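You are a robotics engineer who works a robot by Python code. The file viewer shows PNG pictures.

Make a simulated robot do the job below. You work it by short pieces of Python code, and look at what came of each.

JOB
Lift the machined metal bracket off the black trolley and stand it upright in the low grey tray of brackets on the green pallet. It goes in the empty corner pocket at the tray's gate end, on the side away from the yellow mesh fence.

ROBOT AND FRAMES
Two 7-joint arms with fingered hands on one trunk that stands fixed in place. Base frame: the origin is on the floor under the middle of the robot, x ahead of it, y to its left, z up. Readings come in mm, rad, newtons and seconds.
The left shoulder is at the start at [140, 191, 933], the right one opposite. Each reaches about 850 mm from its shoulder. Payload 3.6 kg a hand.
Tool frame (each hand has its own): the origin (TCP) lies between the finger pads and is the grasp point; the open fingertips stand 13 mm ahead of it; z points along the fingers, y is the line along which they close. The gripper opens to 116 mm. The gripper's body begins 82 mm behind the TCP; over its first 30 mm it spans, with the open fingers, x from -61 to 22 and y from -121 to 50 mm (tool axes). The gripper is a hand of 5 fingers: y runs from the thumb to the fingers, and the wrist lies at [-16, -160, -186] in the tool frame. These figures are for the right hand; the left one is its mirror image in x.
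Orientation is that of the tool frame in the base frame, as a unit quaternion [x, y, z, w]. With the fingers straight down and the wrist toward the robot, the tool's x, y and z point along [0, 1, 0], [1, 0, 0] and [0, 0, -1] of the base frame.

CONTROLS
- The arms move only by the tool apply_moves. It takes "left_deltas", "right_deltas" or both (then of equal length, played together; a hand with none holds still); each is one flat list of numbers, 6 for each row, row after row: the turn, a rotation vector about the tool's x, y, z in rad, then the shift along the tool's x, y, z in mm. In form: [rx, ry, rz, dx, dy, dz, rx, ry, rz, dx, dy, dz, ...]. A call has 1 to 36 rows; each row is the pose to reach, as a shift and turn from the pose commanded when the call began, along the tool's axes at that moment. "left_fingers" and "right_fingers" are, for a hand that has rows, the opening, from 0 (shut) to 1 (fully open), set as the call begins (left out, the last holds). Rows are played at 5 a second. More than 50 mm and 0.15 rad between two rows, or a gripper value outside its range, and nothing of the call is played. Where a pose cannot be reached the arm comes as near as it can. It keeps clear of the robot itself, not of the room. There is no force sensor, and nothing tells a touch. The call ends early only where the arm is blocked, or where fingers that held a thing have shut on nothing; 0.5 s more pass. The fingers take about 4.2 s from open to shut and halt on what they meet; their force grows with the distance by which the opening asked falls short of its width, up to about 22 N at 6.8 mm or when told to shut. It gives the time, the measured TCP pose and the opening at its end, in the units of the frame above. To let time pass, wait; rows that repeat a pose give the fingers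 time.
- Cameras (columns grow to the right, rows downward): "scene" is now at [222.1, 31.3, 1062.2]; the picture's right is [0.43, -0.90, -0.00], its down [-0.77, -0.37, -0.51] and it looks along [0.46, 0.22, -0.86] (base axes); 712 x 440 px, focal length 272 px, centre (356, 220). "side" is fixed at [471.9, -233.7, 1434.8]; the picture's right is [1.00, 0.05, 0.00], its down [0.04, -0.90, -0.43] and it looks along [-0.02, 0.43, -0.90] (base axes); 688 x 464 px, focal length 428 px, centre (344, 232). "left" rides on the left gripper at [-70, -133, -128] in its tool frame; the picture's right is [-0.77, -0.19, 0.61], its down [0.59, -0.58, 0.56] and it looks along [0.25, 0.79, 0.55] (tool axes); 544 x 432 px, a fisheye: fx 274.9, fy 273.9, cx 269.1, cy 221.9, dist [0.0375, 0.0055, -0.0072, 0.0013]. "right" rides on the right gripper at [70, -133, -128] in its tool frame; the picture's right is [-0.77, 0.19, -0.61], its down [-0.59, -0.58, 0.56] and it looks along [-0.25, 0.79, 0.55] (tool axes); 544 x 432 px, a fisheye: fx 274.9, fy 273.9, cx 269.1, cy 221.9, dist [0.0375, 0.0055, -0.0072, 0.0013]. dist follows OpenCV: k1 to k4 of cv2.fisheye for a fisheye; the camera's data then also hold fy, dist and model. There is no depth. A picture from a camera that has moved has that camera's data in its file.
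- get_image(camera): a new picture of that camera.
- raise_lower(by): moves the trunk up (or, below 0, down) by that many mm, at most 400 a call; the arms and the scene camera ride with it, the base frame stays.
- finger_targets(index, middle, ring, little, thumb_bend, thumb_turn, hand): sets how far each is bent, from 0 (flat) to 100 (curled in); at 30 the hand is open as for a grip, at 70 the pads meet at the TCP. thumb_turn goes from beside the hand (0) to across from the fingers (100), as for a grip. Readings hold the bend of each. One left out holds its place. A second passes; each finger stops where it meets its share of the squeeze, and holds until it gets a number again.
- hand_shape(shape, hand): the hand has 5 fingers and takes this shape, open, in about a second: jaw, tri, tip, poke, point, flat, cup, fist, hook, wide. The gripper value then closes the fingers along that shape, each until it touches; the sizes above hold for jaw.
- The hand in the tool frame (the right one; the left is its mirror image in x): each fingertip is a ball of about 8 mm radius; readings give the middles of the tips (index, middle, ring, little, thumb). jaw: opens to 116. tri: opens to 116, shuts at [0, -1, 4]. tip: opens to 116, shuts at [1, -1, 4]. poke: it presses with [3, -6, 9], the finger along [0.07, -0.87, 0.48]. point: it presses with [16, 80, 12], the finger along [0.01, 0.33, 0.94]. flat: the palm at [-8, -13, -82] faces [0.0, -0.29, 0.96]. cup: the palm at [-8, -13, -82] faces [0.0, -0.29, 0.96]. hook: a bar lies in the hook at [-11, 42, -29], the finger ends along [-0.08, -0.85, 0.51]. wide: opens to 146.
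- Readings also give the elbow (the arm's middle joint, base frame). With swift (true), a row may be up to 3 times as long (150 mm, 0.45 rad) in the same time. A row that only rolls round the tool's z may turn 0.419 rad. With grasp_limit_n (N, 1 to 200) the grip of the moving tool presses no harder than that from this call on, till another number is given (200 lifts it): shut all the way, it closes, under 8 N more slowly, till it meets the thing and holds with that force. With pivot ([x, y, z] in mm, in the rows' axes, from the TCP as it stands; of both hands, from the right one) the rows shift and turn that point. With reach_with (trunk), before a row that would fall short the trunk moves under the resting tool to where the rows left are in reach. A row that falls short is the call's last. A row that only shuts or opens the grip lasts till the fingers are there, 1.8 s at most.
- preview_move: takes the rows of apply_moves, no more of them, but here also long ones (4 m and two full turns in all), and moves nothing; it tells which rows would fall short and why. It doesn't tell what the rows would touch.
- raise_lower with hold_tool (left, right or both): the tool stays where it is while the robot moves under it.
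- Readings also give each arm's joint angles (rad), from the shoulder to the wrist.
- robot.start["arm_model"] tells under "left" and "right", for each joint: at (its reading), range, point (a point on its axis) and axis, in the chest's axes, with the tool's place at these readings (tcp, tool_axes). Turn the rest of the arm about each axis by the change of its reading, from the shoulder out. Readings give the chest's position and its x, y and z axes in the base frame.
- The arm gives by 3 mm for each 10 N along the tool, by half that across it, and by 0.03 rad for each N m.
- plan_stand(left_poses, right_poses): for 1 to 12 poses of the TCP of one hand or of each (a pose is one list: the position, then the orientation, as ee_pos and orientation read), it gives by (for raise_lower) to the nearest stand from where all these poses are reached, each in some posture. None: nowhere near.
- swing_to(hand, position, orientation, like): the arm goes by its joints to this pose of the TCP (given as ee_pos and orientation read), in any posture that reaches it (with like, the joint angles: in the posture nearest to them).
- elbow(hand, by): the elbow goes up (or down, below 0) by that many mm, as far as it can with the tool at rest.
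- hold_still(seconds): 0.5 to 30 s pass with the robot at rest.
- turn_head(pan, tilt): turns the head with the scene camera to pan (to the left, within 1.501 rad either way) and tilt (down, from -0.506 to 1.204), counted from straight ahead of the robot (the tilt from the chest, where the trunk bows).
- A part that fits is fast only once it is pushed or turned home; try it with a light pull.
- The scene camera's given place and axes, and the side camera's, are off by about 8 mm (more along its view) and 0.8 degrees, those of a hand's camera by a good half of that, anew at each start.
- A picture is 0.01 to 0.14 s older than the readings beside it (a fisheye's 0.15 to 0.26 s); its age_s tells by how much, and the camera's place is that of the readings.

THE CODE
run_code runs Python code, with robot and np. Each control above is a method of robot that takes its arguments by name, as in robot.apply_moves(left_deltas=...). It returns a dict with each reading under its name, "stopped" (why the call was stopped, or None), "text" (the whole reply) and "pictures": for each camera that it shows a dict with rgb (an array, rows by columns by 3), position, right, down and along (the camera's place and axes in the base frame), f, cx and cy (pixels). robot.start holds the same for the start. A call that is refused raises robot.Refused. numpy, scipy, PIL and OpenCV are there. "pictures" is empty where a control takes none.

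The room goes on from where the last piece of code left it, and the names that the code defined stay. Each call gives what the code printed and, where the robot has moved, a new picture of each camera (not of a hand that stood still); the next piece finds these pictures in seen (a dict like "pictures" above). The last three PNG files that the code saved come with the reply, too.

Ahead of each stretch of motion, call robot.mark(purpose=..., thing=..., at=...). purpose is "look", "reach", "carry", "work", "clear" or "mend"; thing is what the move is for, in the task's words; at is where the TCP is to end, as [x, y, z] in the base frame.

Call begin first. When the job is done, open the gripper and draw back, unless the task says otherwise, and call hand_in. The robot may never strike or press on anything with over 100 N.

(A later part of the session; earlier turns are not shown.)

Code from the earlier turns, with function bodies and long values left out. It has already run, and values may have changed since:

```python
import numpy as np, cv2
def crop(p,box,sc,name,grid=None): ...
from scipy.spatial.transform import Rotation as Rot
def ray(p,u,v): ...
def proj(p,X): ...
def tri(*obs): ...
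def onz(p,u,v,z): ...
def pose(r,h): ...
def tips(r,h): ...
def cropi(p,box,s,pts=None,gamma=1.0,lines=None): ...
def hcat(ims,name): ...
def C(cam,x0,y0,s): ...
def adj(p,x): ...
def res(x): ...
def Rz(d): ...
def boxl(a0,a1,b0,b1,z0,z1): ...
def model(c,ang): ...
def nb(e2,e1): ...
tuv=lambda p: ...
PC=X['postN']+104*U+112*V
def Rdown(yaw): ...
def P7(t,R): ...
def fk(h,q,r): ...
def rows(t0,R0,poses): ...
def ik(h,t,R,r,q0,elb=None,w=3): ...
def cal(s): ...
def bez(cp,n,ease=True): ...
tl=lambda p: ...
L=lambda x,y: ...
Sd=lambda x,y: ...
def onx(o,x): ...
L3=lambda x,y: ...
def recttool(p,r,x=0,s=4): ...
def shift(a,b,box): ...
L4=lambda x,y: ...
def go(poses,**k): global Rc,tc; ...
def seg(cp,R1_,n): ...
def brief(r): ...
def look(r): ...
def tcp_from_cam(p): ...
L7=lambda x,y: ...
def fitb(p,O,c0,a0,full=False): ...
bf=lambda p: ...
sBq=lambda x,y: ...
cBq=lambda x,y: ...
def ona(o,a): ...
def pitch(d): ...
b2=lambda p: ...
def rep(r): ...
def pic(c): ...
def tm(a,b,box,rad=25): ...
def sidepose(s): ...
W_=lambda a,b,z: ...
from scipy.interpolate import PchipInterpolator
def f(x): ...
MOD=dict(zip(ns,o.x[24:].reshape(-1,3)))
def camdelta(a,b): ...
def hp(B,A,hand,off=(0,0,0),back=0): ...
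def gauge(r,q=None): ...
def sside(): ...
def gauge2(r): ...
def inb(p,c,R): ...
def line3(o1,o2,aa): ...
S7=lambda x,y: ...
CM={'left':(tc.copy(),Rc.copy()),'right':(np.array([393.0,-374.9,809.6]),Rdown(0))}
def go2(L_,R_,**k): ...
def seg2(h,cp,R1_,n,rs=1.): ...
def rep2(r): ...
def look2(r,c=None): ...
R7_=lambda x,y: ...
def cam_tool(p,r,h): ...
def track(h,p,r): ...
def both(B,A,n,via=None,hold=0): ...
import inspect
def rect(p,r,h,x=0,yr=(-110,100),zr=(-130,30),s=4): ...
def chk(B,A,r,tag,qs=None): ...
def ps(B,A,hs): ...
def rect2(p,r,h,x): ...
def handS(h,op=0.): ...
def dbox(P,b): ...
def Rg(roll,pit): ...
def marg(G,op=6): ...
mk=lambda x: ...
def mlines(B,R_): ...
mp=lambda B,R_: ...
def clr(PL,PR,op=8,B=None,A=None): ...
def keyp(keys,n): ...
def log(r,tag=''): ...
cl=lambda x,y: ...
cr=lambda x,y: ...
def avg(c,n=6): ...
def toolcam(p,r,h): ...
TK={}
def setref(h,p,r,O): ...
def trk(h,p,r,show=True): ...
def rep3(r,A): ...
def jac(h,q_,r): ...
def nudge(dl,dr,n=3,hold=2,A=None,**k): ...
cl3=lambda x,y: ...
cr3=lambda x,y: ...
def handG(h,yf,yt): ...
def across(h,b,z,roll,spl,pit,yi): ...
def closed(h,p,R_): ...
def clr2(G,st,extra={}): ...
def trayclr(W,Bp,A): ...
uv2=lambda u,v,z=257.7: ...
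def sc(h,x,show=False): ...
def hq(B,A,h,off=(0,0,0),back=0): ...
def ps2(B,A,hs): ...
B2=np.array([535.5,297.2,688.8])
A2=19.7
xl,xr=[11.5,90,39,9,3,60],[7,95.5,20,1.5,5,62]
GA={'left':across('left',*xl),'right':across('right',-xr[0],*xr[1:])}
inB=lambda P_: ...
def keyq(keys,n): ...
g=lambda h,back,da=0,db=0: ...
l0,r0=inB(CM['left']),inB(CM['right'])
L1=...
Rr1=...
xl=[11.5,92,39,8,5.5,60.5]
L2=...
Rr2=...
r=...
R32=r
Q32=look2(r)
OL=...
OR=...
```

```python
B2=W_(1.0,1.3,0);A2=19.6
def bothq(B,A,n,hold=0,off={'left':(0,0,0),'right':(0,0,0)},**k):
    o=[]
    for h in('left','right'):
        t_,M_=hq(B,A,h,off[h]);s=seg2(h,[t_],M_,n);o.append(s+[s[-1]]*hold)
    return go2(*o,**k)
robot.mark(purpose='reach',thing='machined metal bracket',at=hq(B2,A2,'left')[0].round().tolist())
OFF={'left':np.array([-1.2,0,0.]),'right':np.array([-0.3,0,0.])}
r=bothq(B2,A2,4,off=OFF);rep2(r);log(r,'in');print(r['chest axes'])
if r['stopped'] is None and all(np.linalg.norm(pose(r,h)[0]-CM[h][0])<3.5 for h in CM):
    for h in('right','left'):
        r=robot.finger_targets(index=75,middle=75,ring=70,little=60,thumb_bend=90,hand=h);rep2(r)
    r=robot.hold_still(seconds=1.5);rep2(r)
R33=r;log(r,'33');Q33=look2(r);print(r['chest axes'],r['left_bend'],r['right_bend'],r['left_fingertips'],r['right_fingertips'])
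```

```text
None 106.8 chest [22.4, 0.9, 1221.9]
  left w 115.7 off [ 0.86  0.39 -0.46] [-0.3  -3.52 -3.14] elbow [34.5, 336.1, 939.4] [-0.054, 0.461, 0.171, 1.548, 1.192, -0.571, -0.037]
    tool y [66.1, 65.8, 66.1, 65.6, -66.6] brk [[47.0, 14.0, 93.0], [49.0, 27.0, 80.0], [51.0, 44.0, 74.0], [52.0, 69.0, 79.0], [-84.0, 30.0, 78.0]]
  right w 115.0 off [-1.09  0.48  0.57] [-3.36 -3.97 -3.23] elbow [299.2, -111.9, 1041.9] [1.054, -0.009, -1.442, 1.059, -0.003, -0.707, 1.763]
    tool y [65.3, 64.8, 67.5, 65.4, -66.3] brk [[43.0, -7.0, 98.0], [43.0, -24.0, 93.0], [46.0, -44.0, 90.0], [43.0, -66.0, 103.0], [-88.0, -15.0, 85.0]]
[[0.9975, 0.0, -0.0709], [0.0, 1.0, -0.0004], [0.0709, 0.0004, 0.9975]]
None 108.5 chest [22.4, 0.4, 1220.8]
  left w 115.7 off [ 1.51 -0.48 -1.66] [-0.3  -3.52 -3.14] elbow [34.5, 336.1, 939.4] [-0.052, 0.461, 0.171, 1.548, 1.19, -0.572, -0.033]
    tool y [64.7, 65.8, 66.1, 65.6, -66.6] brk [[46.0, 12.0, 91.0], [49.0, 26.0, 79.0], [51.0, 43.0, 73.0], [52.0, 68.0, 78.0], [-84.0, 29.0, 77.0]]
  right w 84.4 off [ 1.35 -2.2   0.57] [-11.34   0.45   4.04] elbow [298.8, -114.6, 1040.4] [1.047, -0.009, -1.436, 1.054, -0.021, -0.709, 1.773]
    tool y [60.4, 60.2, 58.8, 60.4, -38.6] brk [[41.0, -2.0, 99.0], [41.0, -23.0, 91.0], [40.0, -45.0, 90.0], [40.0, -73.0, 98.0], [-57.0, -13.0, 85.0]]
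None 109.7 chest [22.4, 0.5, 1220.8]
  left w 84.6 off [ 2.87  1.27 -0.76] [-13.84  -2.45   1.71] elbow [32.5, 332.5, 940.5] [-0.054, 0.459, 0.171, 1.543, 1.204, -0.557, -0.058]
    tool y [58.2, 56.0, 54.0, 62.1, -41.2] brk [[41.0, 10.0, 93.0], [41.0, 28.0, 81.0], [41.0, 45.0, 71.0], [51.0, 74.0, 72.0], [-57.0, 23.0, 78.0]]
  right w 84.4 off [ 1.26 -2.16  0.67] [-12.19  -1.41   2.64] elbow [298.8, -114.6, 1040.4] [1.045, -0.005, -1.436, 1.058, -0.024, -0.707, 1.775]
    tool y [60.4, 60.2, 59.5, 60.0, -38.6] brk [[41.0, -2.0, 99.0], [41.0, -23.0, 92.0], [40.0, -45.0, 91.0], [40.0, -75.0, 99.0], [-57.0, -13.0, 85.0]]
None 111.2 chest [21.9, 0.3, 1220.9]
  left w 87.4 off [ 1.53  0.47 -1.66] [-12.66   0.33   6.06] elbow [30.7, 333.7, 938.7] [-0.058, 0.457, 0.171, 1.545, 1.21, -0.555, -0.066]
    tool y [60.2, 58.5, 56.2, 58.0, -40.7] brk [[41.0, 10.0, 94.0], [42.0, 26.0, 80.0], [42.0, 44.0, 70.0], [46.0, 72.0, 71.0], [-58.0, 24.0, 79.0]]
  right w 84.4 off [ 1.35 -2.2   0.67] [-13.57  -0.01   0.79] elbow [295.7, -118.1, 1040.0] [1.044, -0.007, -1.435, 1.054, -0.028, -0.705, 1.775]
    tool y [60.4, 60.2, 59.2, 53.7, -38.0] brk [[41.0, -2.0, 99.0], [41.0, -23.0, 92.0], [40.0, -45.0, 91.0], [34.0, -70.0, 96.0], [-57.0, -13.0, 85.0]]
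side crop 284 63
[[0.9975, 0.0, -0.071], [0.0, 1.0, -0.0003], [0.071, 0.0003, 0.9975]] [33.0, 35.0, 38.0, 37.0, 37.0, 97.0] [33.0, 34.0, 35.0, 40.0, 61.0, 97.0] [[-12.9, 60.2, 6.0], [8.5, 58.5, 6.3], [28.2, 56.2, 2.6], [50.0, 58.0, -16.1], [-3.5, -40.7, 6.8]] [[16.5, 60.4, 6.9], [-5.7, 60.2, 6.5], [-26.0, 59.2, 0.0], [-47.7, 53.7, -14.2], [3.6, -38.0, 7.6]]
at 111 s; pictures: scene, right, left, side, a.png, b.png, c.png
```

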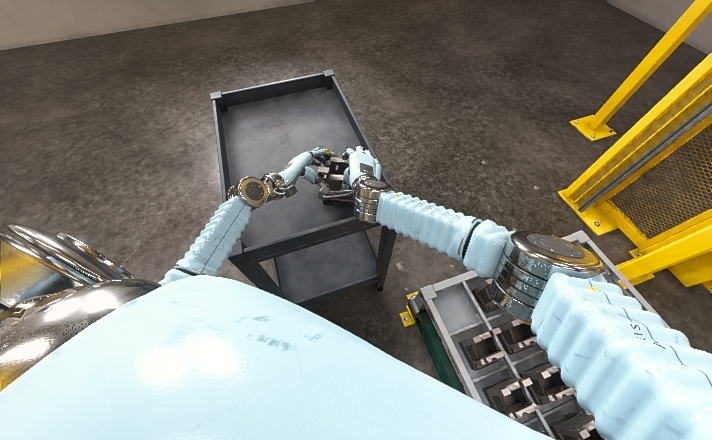

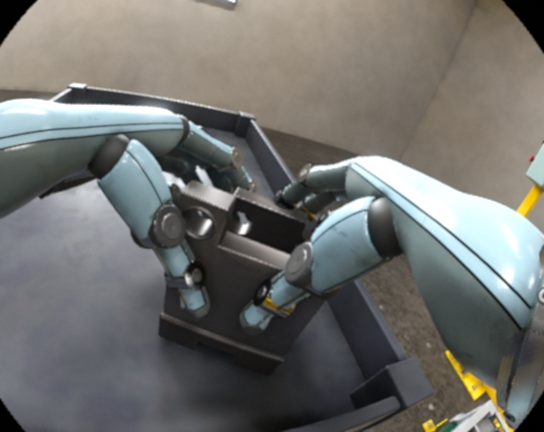

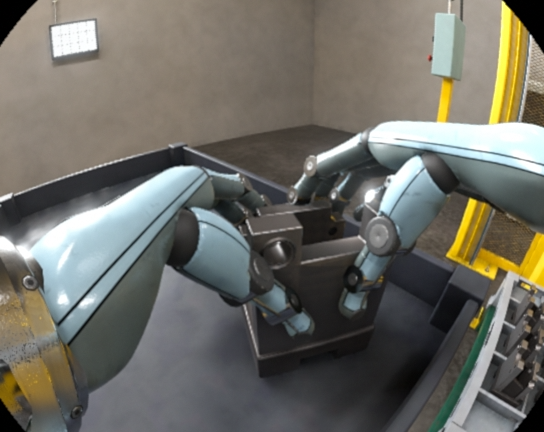

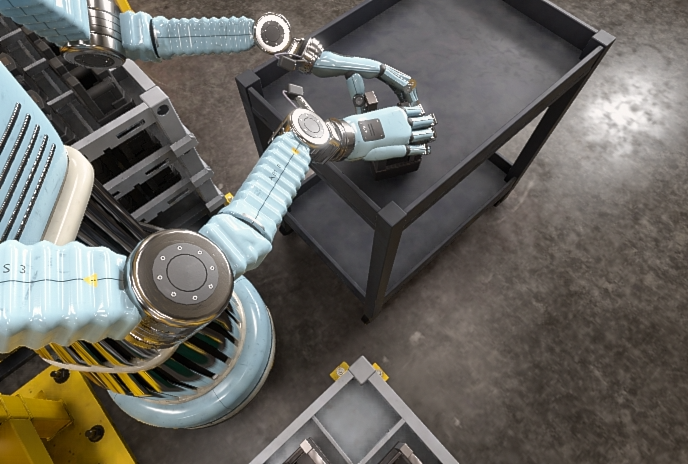

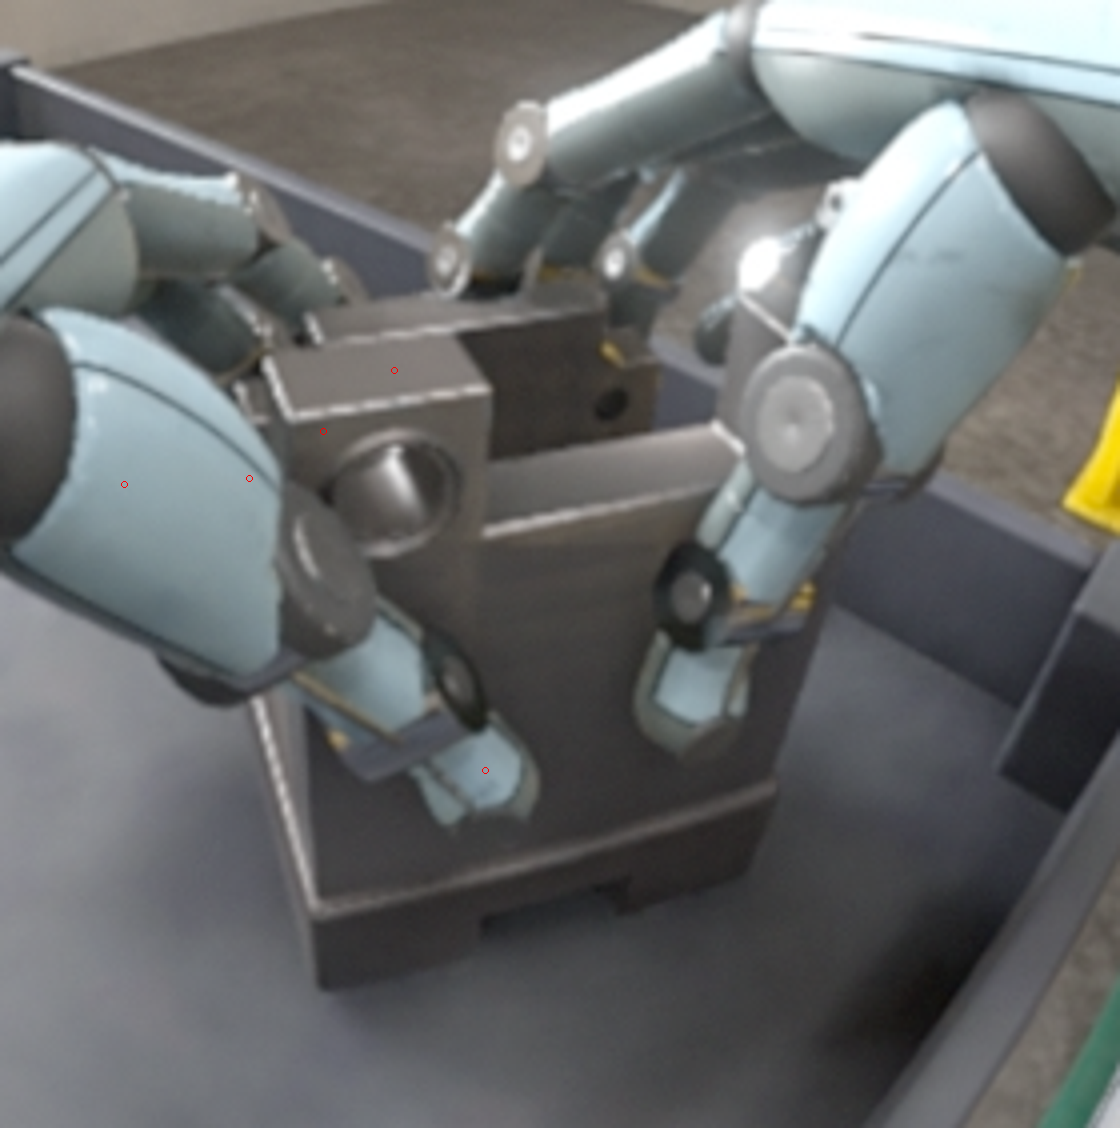

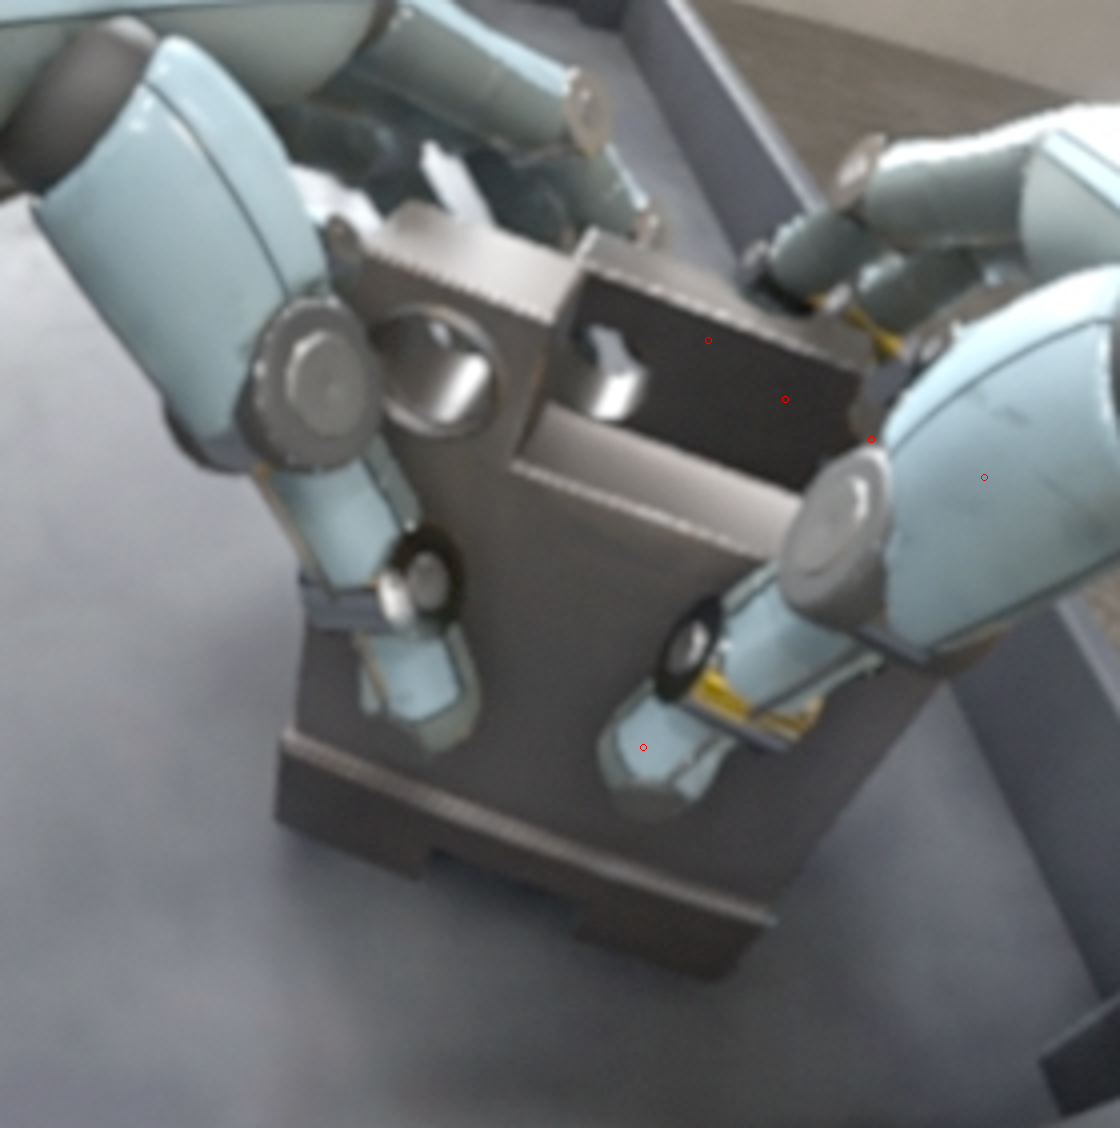

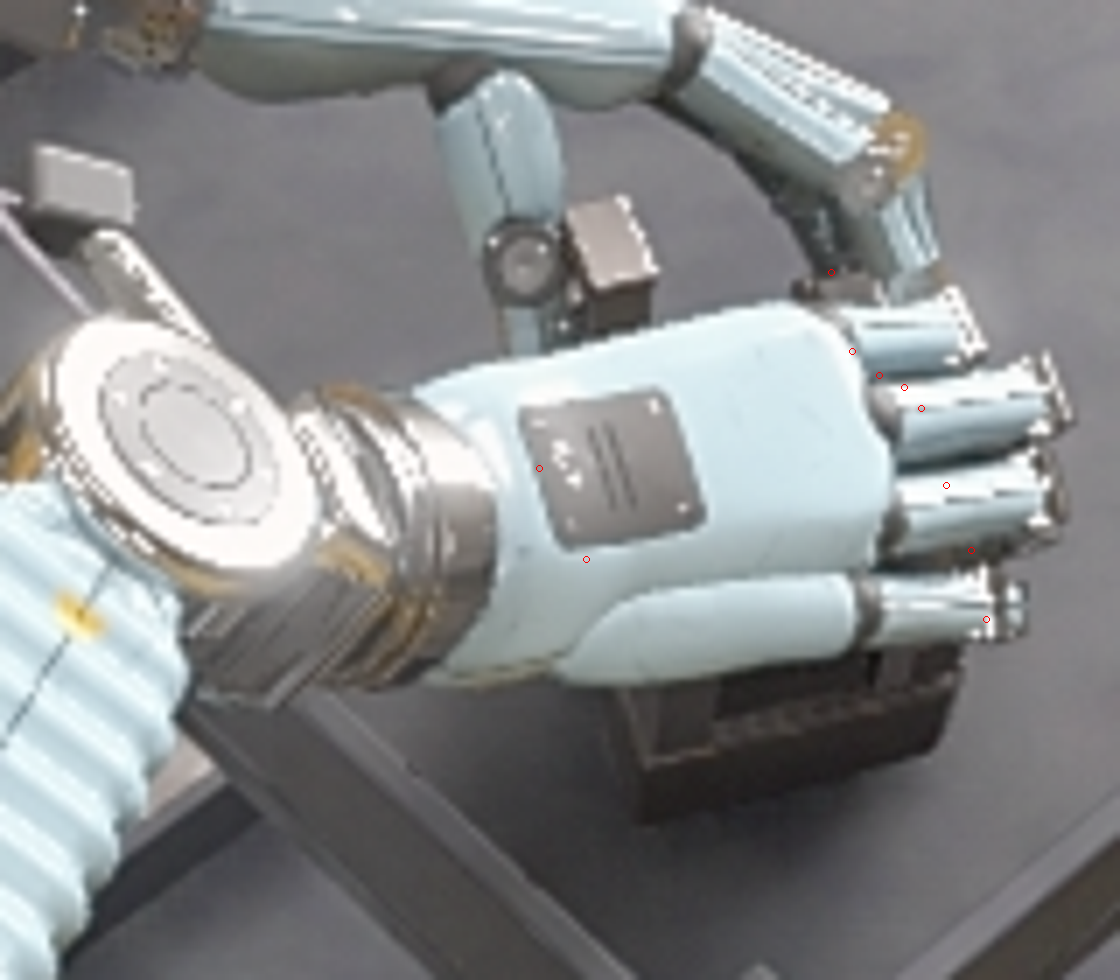

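```python
lf=avg('left',3);rt=avg('right',3)
O0={'left':{'e1ol':cl(292,421),'e1or':cl(493,388),'e1il':cl(265,351),'e1in':cl(452,335),'e2if':cl(740,292),'sadL':cl(482,538),'sadRi':cl(714,422),'ring':cl(392,493),'btfl':cl(316,915),'bbfl':cl(319,991),'btnl':cl(778,790),'bbnl':cl(750,882),'p2h':cl(611,403)},
    'right':{'ring':cr(436,370),'e1il':cr(412,200),'e1or':cr(547,322),'sadL':cr(512,465),'btfl':cr(284,741),'bbfl':cr(275,820),'btnl':cr(776,922),'bbnl':cr(720,982)}}
MOD['slotL']=np.array([-48.3,17,14.]);MOD['slotR']=np.array([-48.3,-17,14.]);O0['right']['slotL']=cr(428,848)
setref('left',lf,R33,O0['left']);setref('right',rt,R33,O0['right'])
def slip(h):
    T=TK[h];x=T['x'];R_=Rot.from_rotvec(x[3:]).as_matrix()@T['R'];return -R_.T@(T['c']+x[:3])-T['tcp0']
robot.mark(purpose='carry',thing='machined metal bracket',at=hq(PC,-40,'left')[0].round().tolist())
for dz in(9,15):
    r=bothq(B2+[0,0,dz],A2,4,hold=1,off=OFF);log(r,'lift%d'%dz);Q34=rep3(r,A2);print(r['chest axes'],tm(Q33['side'],Q34['side'],(372,162,424,184),8))
    if r['stopped'] or max(slip(h)[2] for h in TK)>3.5: break
R34=r
```

```text
left [-1.38  0.7  -0.08] [np.float64(19.52558435820198), array([0., 0.]), np.float64(2.6302364946491252)]
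right [-0.57 -2.53  2.05] [np.float64(19.790634900220166), array([-0., -0.]), np.float64(1.5648540893867562)]
None 112.2 chest [24.2, 1.4, 1221.0]
  left w 87.4 off [ 0.44  1.28 -9.16] [-5.33 -5.76  5.13] elbow [29.9, 334.4, 940.8] [-0.063, 0.456, 0.173, 1.566, 1.182, -0.564, -0.031]
    tips [[-12.9, 60.2, 6.0], [8.5, 58.5, 6.3], [28.2, 56.2, 2.6], [50.0, 58.0, -16.1], [-3.2, -41.6, 7.4]]
  right w 84.4 off [ 1.97 -2.84 -8.23] [-3.67 -2.53 -8.28] elbow [301.0, -117.0, 1041.2] [1.049, 0.002, -1.431, 1.077, -0.01, -0.721, 1.763]
    tips [[16.5, 60.4, 6.9], [-5.7, 60.2, 6.5], [-26.0, 59.2, 0.0], [-47.7, 53.7, -14.2], [3.6, -38.0, 7.6]]
   left 13 err 0.6 slip [-0.11 -0.33  0.48] relrot [ 0.08 -0.08 -0.11] | bracket [532.72 299.26 689.72] ypr [19.51  0.37 -0.17]
   right 9 err 0.9 slip [-0.5  -0.02  1.22] relrot [0.17 0.2  0.03] | bracket [536.48 295.44 689.46] ypr [19.65  0.77 -0.05]
[[0.9973, 0.0002, -0.0731], [-0.0003, 1.0, -0.0018], [0.0731, 0.0018, 0.9973]] (array([-0.17,  0.  ]), 1.0)
None 113.5 chest [24.9, 2.6, 1219.7]
  left w 87.4 off [ -0.91   0.17 -12.16] [-2.58 13.32  4.3 ] elbow [27.9, 334.6, 941.1] [-0.066, 0.461, 0.178, 1.585, 1.15, -0.588, 0.016]
    tips [[-12.9, 60.2, 6.0], [9.9, 57.7, 6.0], [29.2, 55.2, 3.1], [50.0, 58.0, -16.1], [-3.2, -41.6, 7.4]]
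  right w 84.3 off [  0.81  -2.53 -11.13] [ -4.51   9.71 -10.65] elbow [300.8, -121.4, 1043.1] [1.058, 0.009, -1.429, 1.094, 0.023, -0.733, 1.745]
    tips [[16.5, 60.4, 6.9], [-6.0, 59.2, 5.9], [-27.2, 58.6, 2.1], [-47.7, 53.7, -14.2], [3.6, -38.0, 7.6]]
   left 13 err 1.0 slip [-0.11 -0.44  1.31] relrot [ 0.45  0.66 -0.15] | bracket [528.87 297.65 691.2 ] ypr [19.43  2.2   0.35]
   right 9 err 1.1 slip [ 0.22 -0.12  1.27] relrot [0.41 0.97 0.12] | bracket [532.22 294.66 692.16] ypr [19.6   2.24  0.14]
[[0.9973, -0.0004, -0.0739], [0.0002, 1.0, -0.0022], [0.0739, 0.0021, 0.9973]] (array([-1.5 , -0.17]), 0.99)
at 114 s; pictures: scene, right, left, side, a.png, b.png
```

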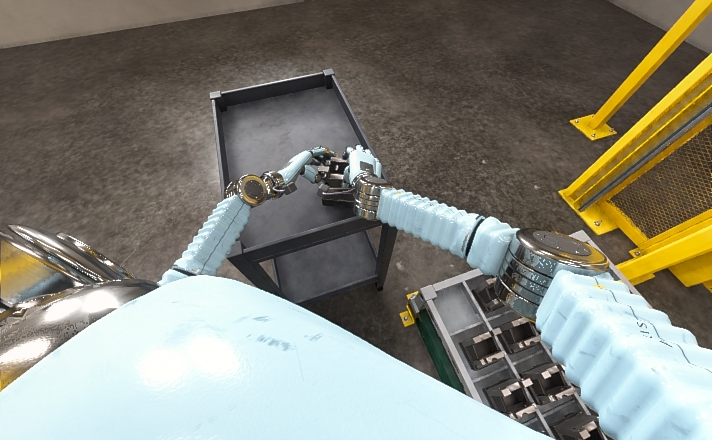

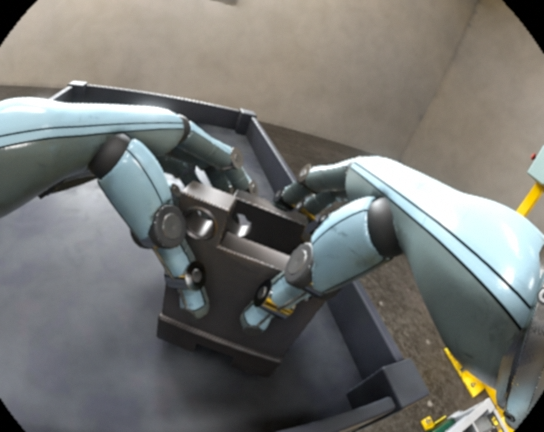

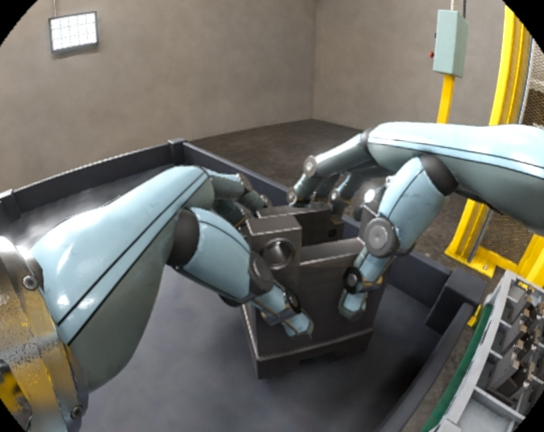

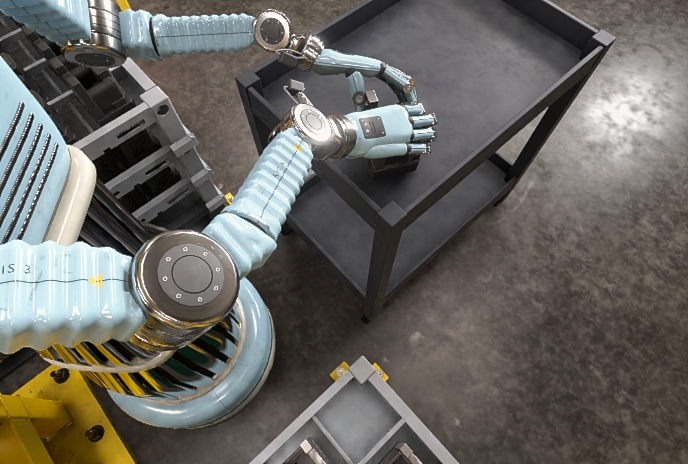

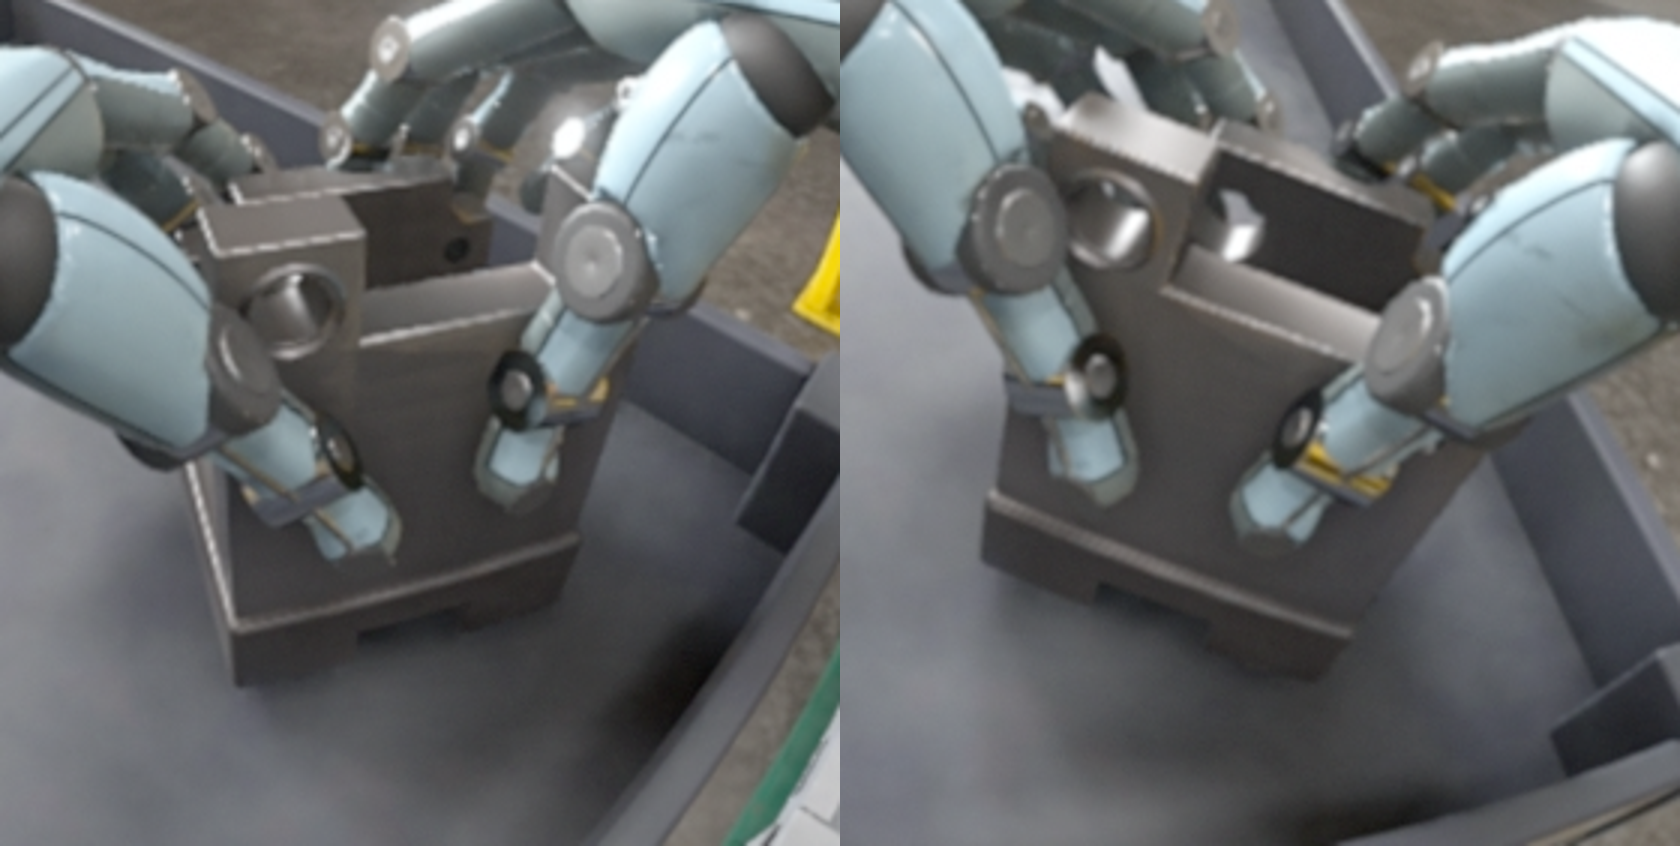

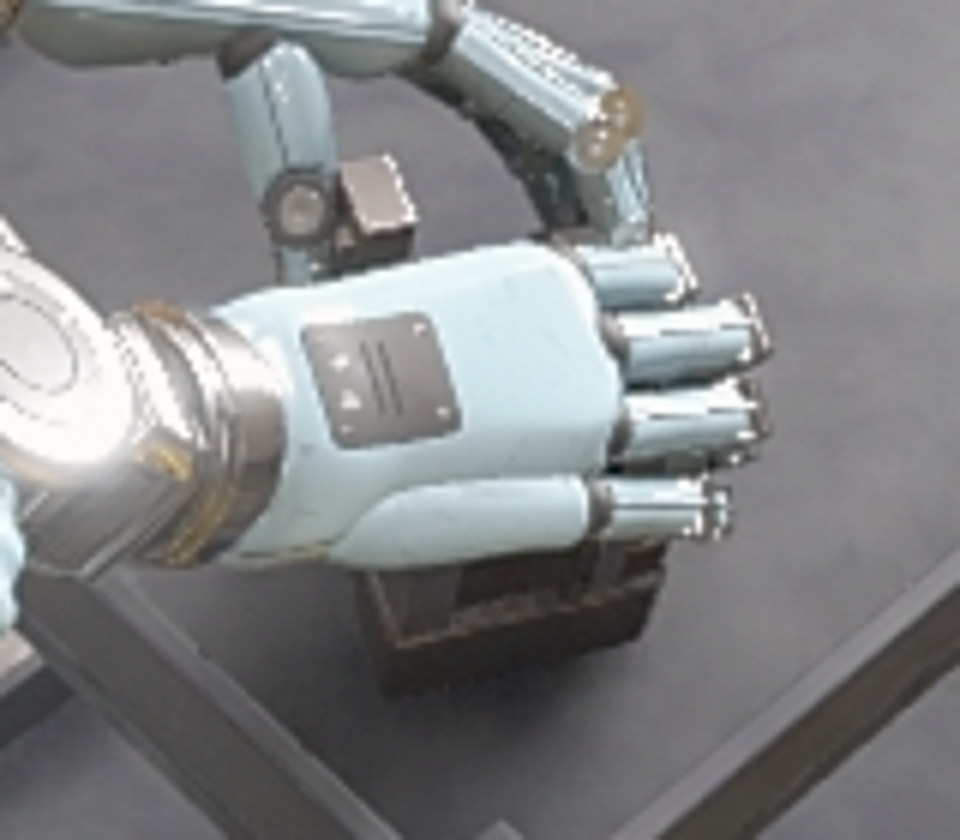

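```python
r=bothq(B2+[0,0,27],A2,6,hold=1,off=OFF);log(r,'lift27');Q35=rep3(r,A2);print(r['chest axes'],tm(Q33['side'],Q35['side'],(372,162,424,184),12));R35=r;print(r['text'])
```

```text
None 115.3 chest [26.0, 3.6, 1222.3]
  left w 87.8 off [-0.43  0.64 -8.06] [-1.3  19.46  5.09] elbow [26.7, 342.0, 946.2] [-0.072, 0.473, 0.194, 1.646, 1.093, -0.635, 0.101]
    tips [[-12.9, 60.2, 6.0], [10.0, 57.6, 5.4], [29.2, 55.2, 3.1], [48.9, 54.7, -15.8], [-4.4, -42.0, 7.3]]
  right w 84.4 off [ 0.26 -3.19 -6.63] [ -4.06  12.45 -10.14] elbow [306.3, -124.2, 1056.2] [1.093, 0.035, -1.431, 1.159, 0.065, -0.778, 1.742]
    tips [[15.7, 58.7, 7.1], [-7.1, 57.5, 6.3], [-26.9, 58.7, 1.0], [-47.7, 53.7, -14.2], [3.6, -38.0, 7.6]]
   left 11 err 1.4 slip [ 0.61 -0.63  1.15] relrot [ 1.07  1.3  -0.13] | bracket [526.66 298.7  706.98] ypr [19.51  3.2   1.04]
   right 7 err 0.8 slip [ 1.57 -0.12  1.48] relrot [ 1.59  1.69 -0.44] | bracket [528.84 294.7  708.68] ypr [19.09  3.13  1.32]
[[0.9972, -0.0002, -0.0741], [0.0, 1.0, -0.0026], [0.0741, 0.0026, 0.9972]] (array([-1.83, -5.5 ]), 0.97)
time: 115.3
left_ee_pos: [508.4, 318.6, 794.6]
left_orientation: [0.578, 0.743, -0.183, 0.283]
left_gripper_width: 87.8
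left_shape: fingers
left_bend: [33.0, 36.0, 38.0, 39.0, 42.0, 97.0]
left_fingertips: [[-12.9, 60.2, 6.0], [10.0, 57.6, 5.4], [29.2, 55.2, 3.1], [48.9, 54.7, -15.8], [-4.4, -42.0, 7.3]]
left_joint angles: [-0.072, 0.473, 0.194, 1.646, 1.093, -0.635, 0.101]
left_elbow: [26.7, 342.0, 946.2]
right_ee_pos: [523.5, 272.4, 802.6]
right_orientation: [0.568, 0.804, 0.128, -0.12]
right_gripper_width: 84.4
right_shape: fingers
right_bend: [34.0, 35.0, 36.0, 40.0, 61.0, 97.0]
right_fingertips: [[15.7, 58.7, 7.1], [-7.1, 57.5, 6.3], [-26.9, 58.7, 1.0], [-47.7, 53.7, -14.2], [3.6, -38.0, 7.6]]
right_joint angles: [1.093, 0.035, -1.431, 1.159, 0.065, -0.778, 1.742]
right_elbow: [306.3, -124.2, 1056.2]
left joints allow a turn about the tool's z of: [0.0, -1.222]
right joints allow a turn about the tool's z of: [0.524, -1.047]
trunk travel left (down, up): [-414.0, 349.0]
chest position: [26.0, 3.6, 1222.3]
chest axes: [[0.9972, -0.0002, -0.0741], [0.0, 1.0, -0.0026], [0.0741, 0.0026, 0.9972]]
head pan, tilt: [0.449, 1.031]
at 115 s; pictures: scene, right, left, side, a.png, b.png
```

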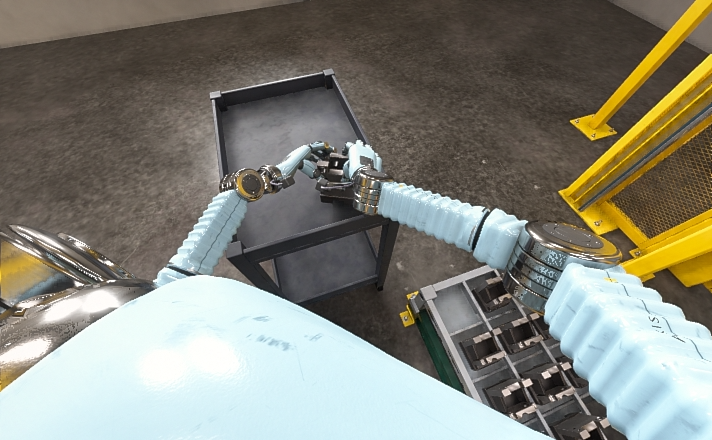

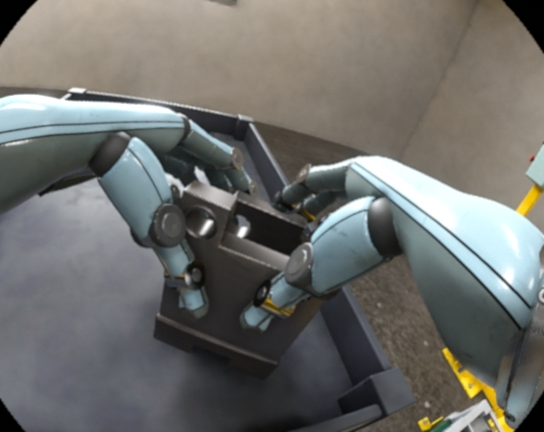

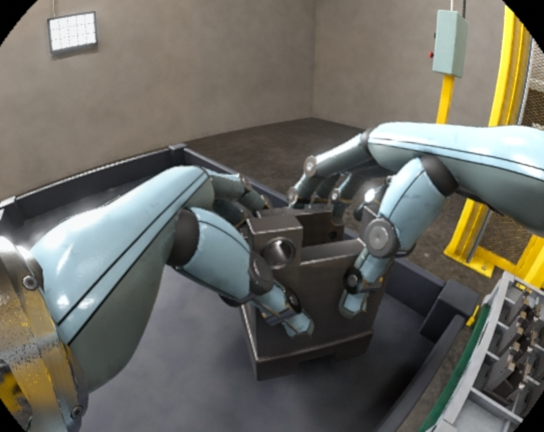

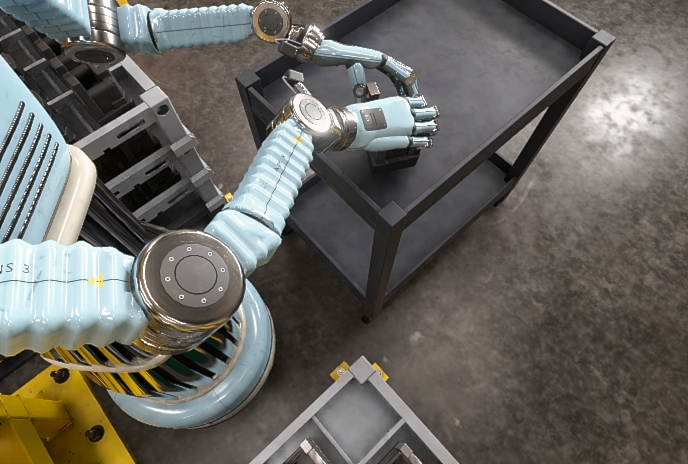

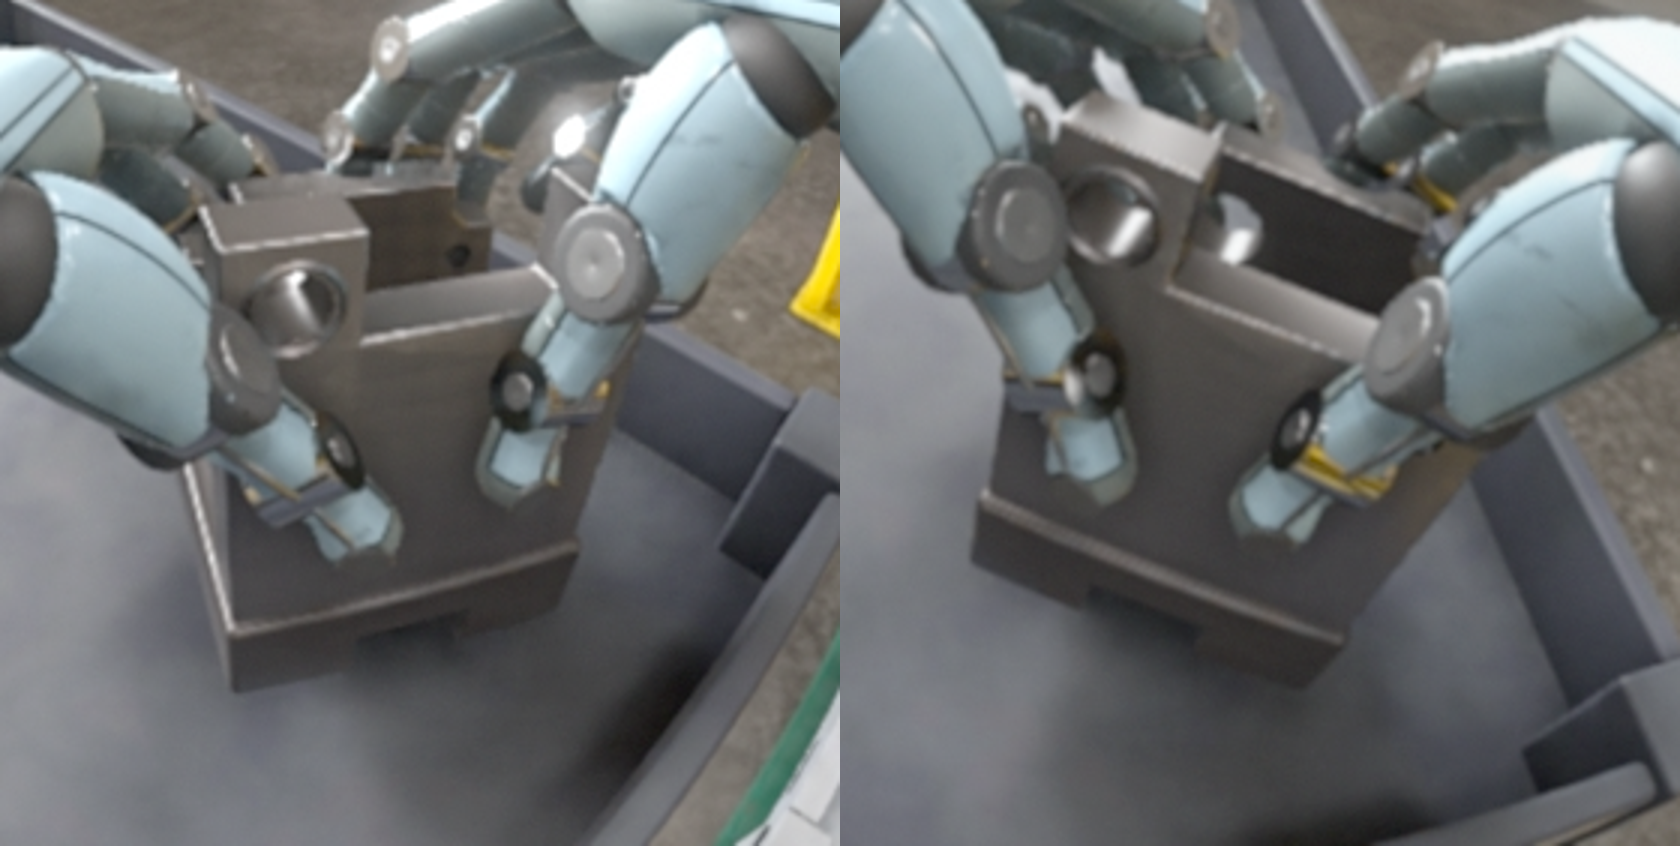

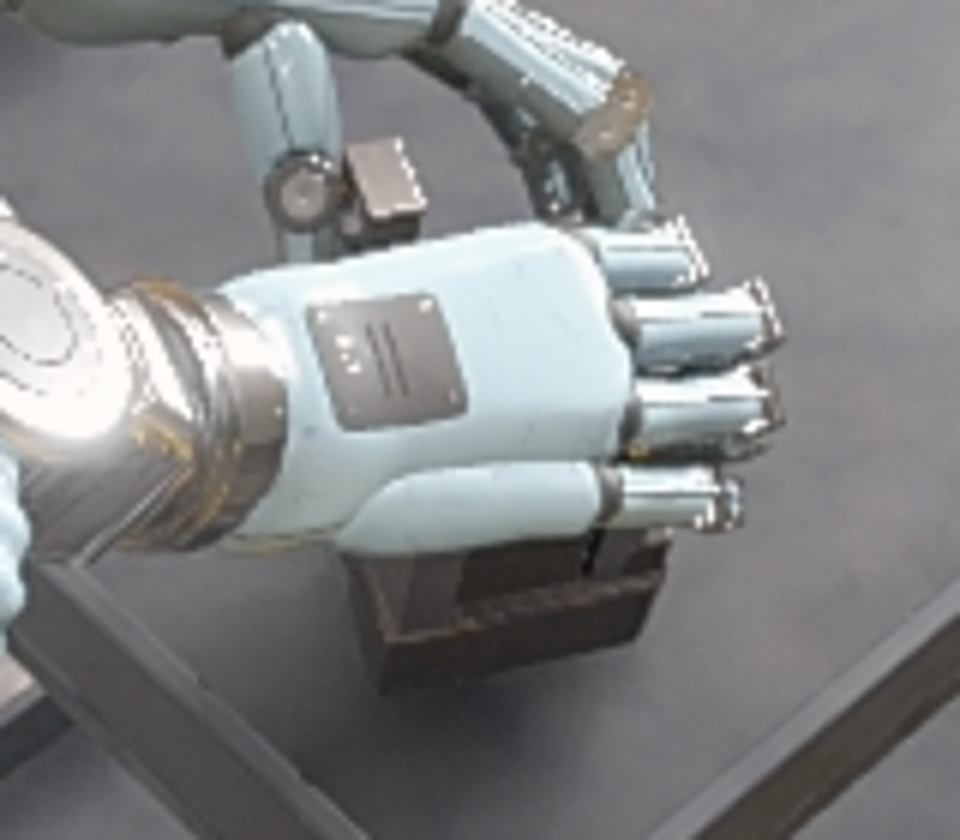

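```python
BC_=B2+[0,0,27];AC_=A2
def bpath(cp,A1,n,ar=(0,1)):
    path,u=bez([BC_]+[np.array(c,float) for c in cp],n);s=np.clip((np.array(u)-ar[0])/(ar[1]-ar[0]),0,1)
    if ar!=(0,1): s=s*s*(3-2*s)
    return [(p,AC_+(A1-AC_)*a) for p,a in zip(path,s)]
def hrows(bp): return [[hq(B,A,h,OFF[h]) for B,A in bp] for h in('left','right')]
def prev(bp):
    L_,R_=hrows(bp);return robot.preview_move(left_deltas=rows(*CM['left'],L_),right_deltas=rows(*CM['right'],R_))
def carry(bp,hold=0):
    global BC_,AC_
    r=go2(*hrows(bp+[bp[-1]]*hold));BC_,AC_=np.array(bp[-1][0]),bp[-1][1];return r
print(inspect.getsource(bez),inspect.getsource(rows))
A1p=bpath([[536,298,775],[535,275,786]],18,12)
sv=BC_,AC_;BC_,AC_=A1p[-1]
A2p=bpath([[555,0,800],[520,-190,790],[497,-196,725]],-30,35)
BC_,AC_=sv
pv=prev(A1p[1::2]+A2p[::2]);print(pv['text'],[k for k in pv])
def chestat(by):
    r=dict(R35);z=1221.5+by;th=np.arcsin(.0707)+(np.arcsin(.3619)-np.arcsin(.0707))*(by/-280)**(1 if by>-280 else 1.6)
    r['chest position']=[21.3+(np.sin(th)-.0707)*86.7/.2912,0,z];r['chest axes']=[[np.cos(th),0,-np.sin(th)],[0,1,0],[np.sin(th),0,np.cos(th)]];return r
def sim(bp,r,qs,every=4):
    for i,(B,A) in enumerate(bp):
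        s='%s %.0f'%(np.round(B),A)
        for h in qs:
            q0=qs[h]
            for w in(5,.5): q0,e,pts=ik(h,*hq(B,A,h,OFF[h]),r,q0,w=w)
            qs[h]=q0;s+=' | %.0f %s e%s'%(e,q0,pts[3].round())+(' fd %s'%(456-pts[[3,5],:2]@[.71,.704]).round() if h=='left' else '')
        if i%every==0 or i==len(bp)-1: print(s)
    return qs
qs=sim(A1p[3::4]+A2p[::2],R35,{h:np.array(R35[h+'_joint angles']) for h in CM},3)
for by in(-140,-280,-345): qs=sim([(A2p[-1][0]+[0,0,by],-30)],chestat(by),qs)
qs=sim([(PC+[0,0,60],-35),(PC,-40)],chestat(-345),qs)
m,W=clr2(GA,{h:([58,57,56,50],-40) for h in GA})
for A_ in(-30,-35,-40,-45):
    for v in(105,112): print(A_,v,trayclr(W,uv2(108,v),A_))
```

```text
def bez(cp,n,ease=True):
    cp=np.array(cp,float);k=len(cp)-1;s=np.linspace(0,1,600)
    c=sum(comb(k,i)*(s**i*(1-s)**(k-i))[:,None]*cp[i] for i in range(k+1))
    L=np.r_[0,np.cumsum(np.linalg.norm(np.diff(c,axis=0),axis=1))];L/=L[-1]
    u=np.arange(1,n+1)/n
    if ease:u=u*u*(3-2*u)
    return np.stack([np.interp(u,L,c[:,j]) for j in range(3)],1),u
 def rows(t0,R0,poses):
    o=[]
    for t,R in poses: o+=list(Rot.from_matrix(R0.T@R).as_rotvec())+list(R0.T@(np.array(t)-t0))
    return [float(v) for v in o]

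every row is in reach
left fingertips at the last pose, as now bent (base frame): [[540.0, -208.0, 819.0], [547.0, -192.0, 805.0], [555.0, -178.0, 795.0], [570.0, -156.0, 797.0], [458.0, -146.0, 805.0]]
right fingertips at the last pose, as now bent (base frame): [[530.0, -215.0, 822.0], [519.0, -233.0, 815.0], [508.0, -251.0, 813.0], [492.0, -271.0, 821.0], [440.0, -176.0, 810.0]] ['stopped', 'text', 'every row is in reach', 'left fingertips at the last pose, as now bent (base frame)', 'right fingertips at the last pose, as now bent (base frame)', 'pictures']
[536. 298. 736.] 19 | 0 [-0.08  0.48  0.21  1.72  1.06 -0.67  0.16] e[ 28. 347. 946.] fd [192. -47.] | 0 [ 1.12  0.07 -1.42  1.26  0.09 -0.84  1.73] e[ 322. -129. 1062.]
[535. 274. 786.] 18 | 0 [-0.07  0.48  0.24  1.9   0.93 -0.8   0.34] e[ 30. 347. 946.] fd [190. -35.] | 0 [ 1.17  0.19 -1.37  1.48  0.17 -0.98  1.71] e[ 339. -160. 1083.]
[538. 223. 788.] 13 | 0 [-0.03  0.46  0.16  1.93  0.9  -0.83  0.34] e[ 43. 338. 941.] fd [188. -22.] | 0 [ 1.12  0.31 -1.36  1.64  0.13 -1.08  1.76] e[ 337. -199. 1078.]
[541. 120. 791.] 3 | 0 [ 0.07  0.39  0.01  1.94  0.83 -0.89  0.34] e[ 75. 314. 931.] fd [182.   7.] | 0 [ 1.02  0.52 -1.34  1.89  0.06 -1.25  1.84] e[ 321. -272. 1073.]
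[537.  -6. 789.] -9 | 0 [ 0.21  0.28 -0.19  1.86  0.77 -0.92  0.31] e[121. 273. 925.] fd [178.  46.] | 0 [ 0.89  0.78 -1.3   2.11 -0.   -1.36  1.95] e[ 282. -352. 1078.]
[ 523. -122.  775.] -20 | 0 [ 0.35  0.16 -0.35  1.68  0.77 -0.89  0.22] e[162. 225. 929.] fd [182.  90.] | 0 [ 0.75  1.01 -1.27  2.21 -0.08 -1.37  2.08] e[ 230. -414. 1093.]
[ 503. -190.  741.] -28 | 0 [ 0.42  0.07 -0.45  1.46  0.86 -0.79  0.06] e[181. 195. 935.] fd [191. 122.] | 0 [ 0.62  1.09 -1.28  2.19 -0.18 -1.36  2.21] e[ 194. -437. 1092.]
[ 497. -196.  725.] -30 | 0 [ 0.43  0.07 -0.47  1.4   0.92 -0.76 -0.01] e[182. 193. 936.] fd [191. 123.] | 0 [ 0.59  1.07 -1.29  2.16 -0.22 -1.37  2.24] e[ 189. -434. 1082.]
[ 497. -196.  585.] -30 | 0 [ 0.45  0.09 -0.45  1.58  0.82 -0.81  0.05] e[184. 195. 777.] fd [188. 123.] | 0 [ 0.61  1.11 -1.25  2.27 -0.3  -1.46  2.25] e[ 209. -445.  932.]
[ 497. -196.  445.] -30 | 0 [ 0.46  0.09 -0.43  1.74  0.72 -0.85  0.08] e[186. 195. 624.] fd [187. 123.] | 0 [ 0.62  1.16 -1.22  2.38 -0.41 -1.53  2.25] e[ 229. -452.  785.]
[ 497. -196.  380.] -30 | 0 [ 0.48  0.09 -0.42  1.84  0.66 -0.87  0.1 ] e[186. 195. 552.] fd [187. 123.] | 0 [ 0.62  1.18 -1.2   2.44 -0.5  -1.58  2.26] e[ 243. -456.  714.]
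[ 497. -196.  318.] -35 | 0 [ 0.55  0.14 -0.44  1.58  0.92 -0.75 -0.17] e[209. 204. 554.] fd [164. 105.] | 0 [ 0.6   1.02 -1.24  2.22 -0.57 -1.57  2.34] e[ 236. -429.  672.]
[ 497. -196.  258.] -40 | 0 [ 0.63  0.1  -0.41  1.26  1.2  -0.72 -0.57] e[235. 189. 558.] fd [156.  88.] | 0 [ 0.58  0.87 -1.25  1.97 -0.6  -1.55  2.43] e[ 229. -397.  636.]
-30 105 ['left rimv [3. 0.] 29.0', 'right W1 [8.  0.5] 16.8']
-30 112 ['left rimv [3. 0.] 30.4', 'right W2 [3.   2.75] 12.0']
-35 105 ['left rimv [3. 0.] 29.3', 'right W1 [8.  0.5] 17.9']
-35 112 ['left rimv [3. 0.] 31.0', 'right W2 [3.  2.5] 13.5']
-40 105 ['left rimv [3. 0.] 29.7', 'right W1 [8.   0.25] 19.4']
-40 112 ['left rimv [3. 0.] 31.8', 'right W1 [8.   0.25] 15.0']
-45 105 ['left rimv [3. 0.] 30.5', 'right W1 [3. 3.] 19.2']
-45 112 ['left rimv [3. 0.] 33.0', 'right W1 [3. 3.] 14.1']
at 115 s; pictures: scene, side
```

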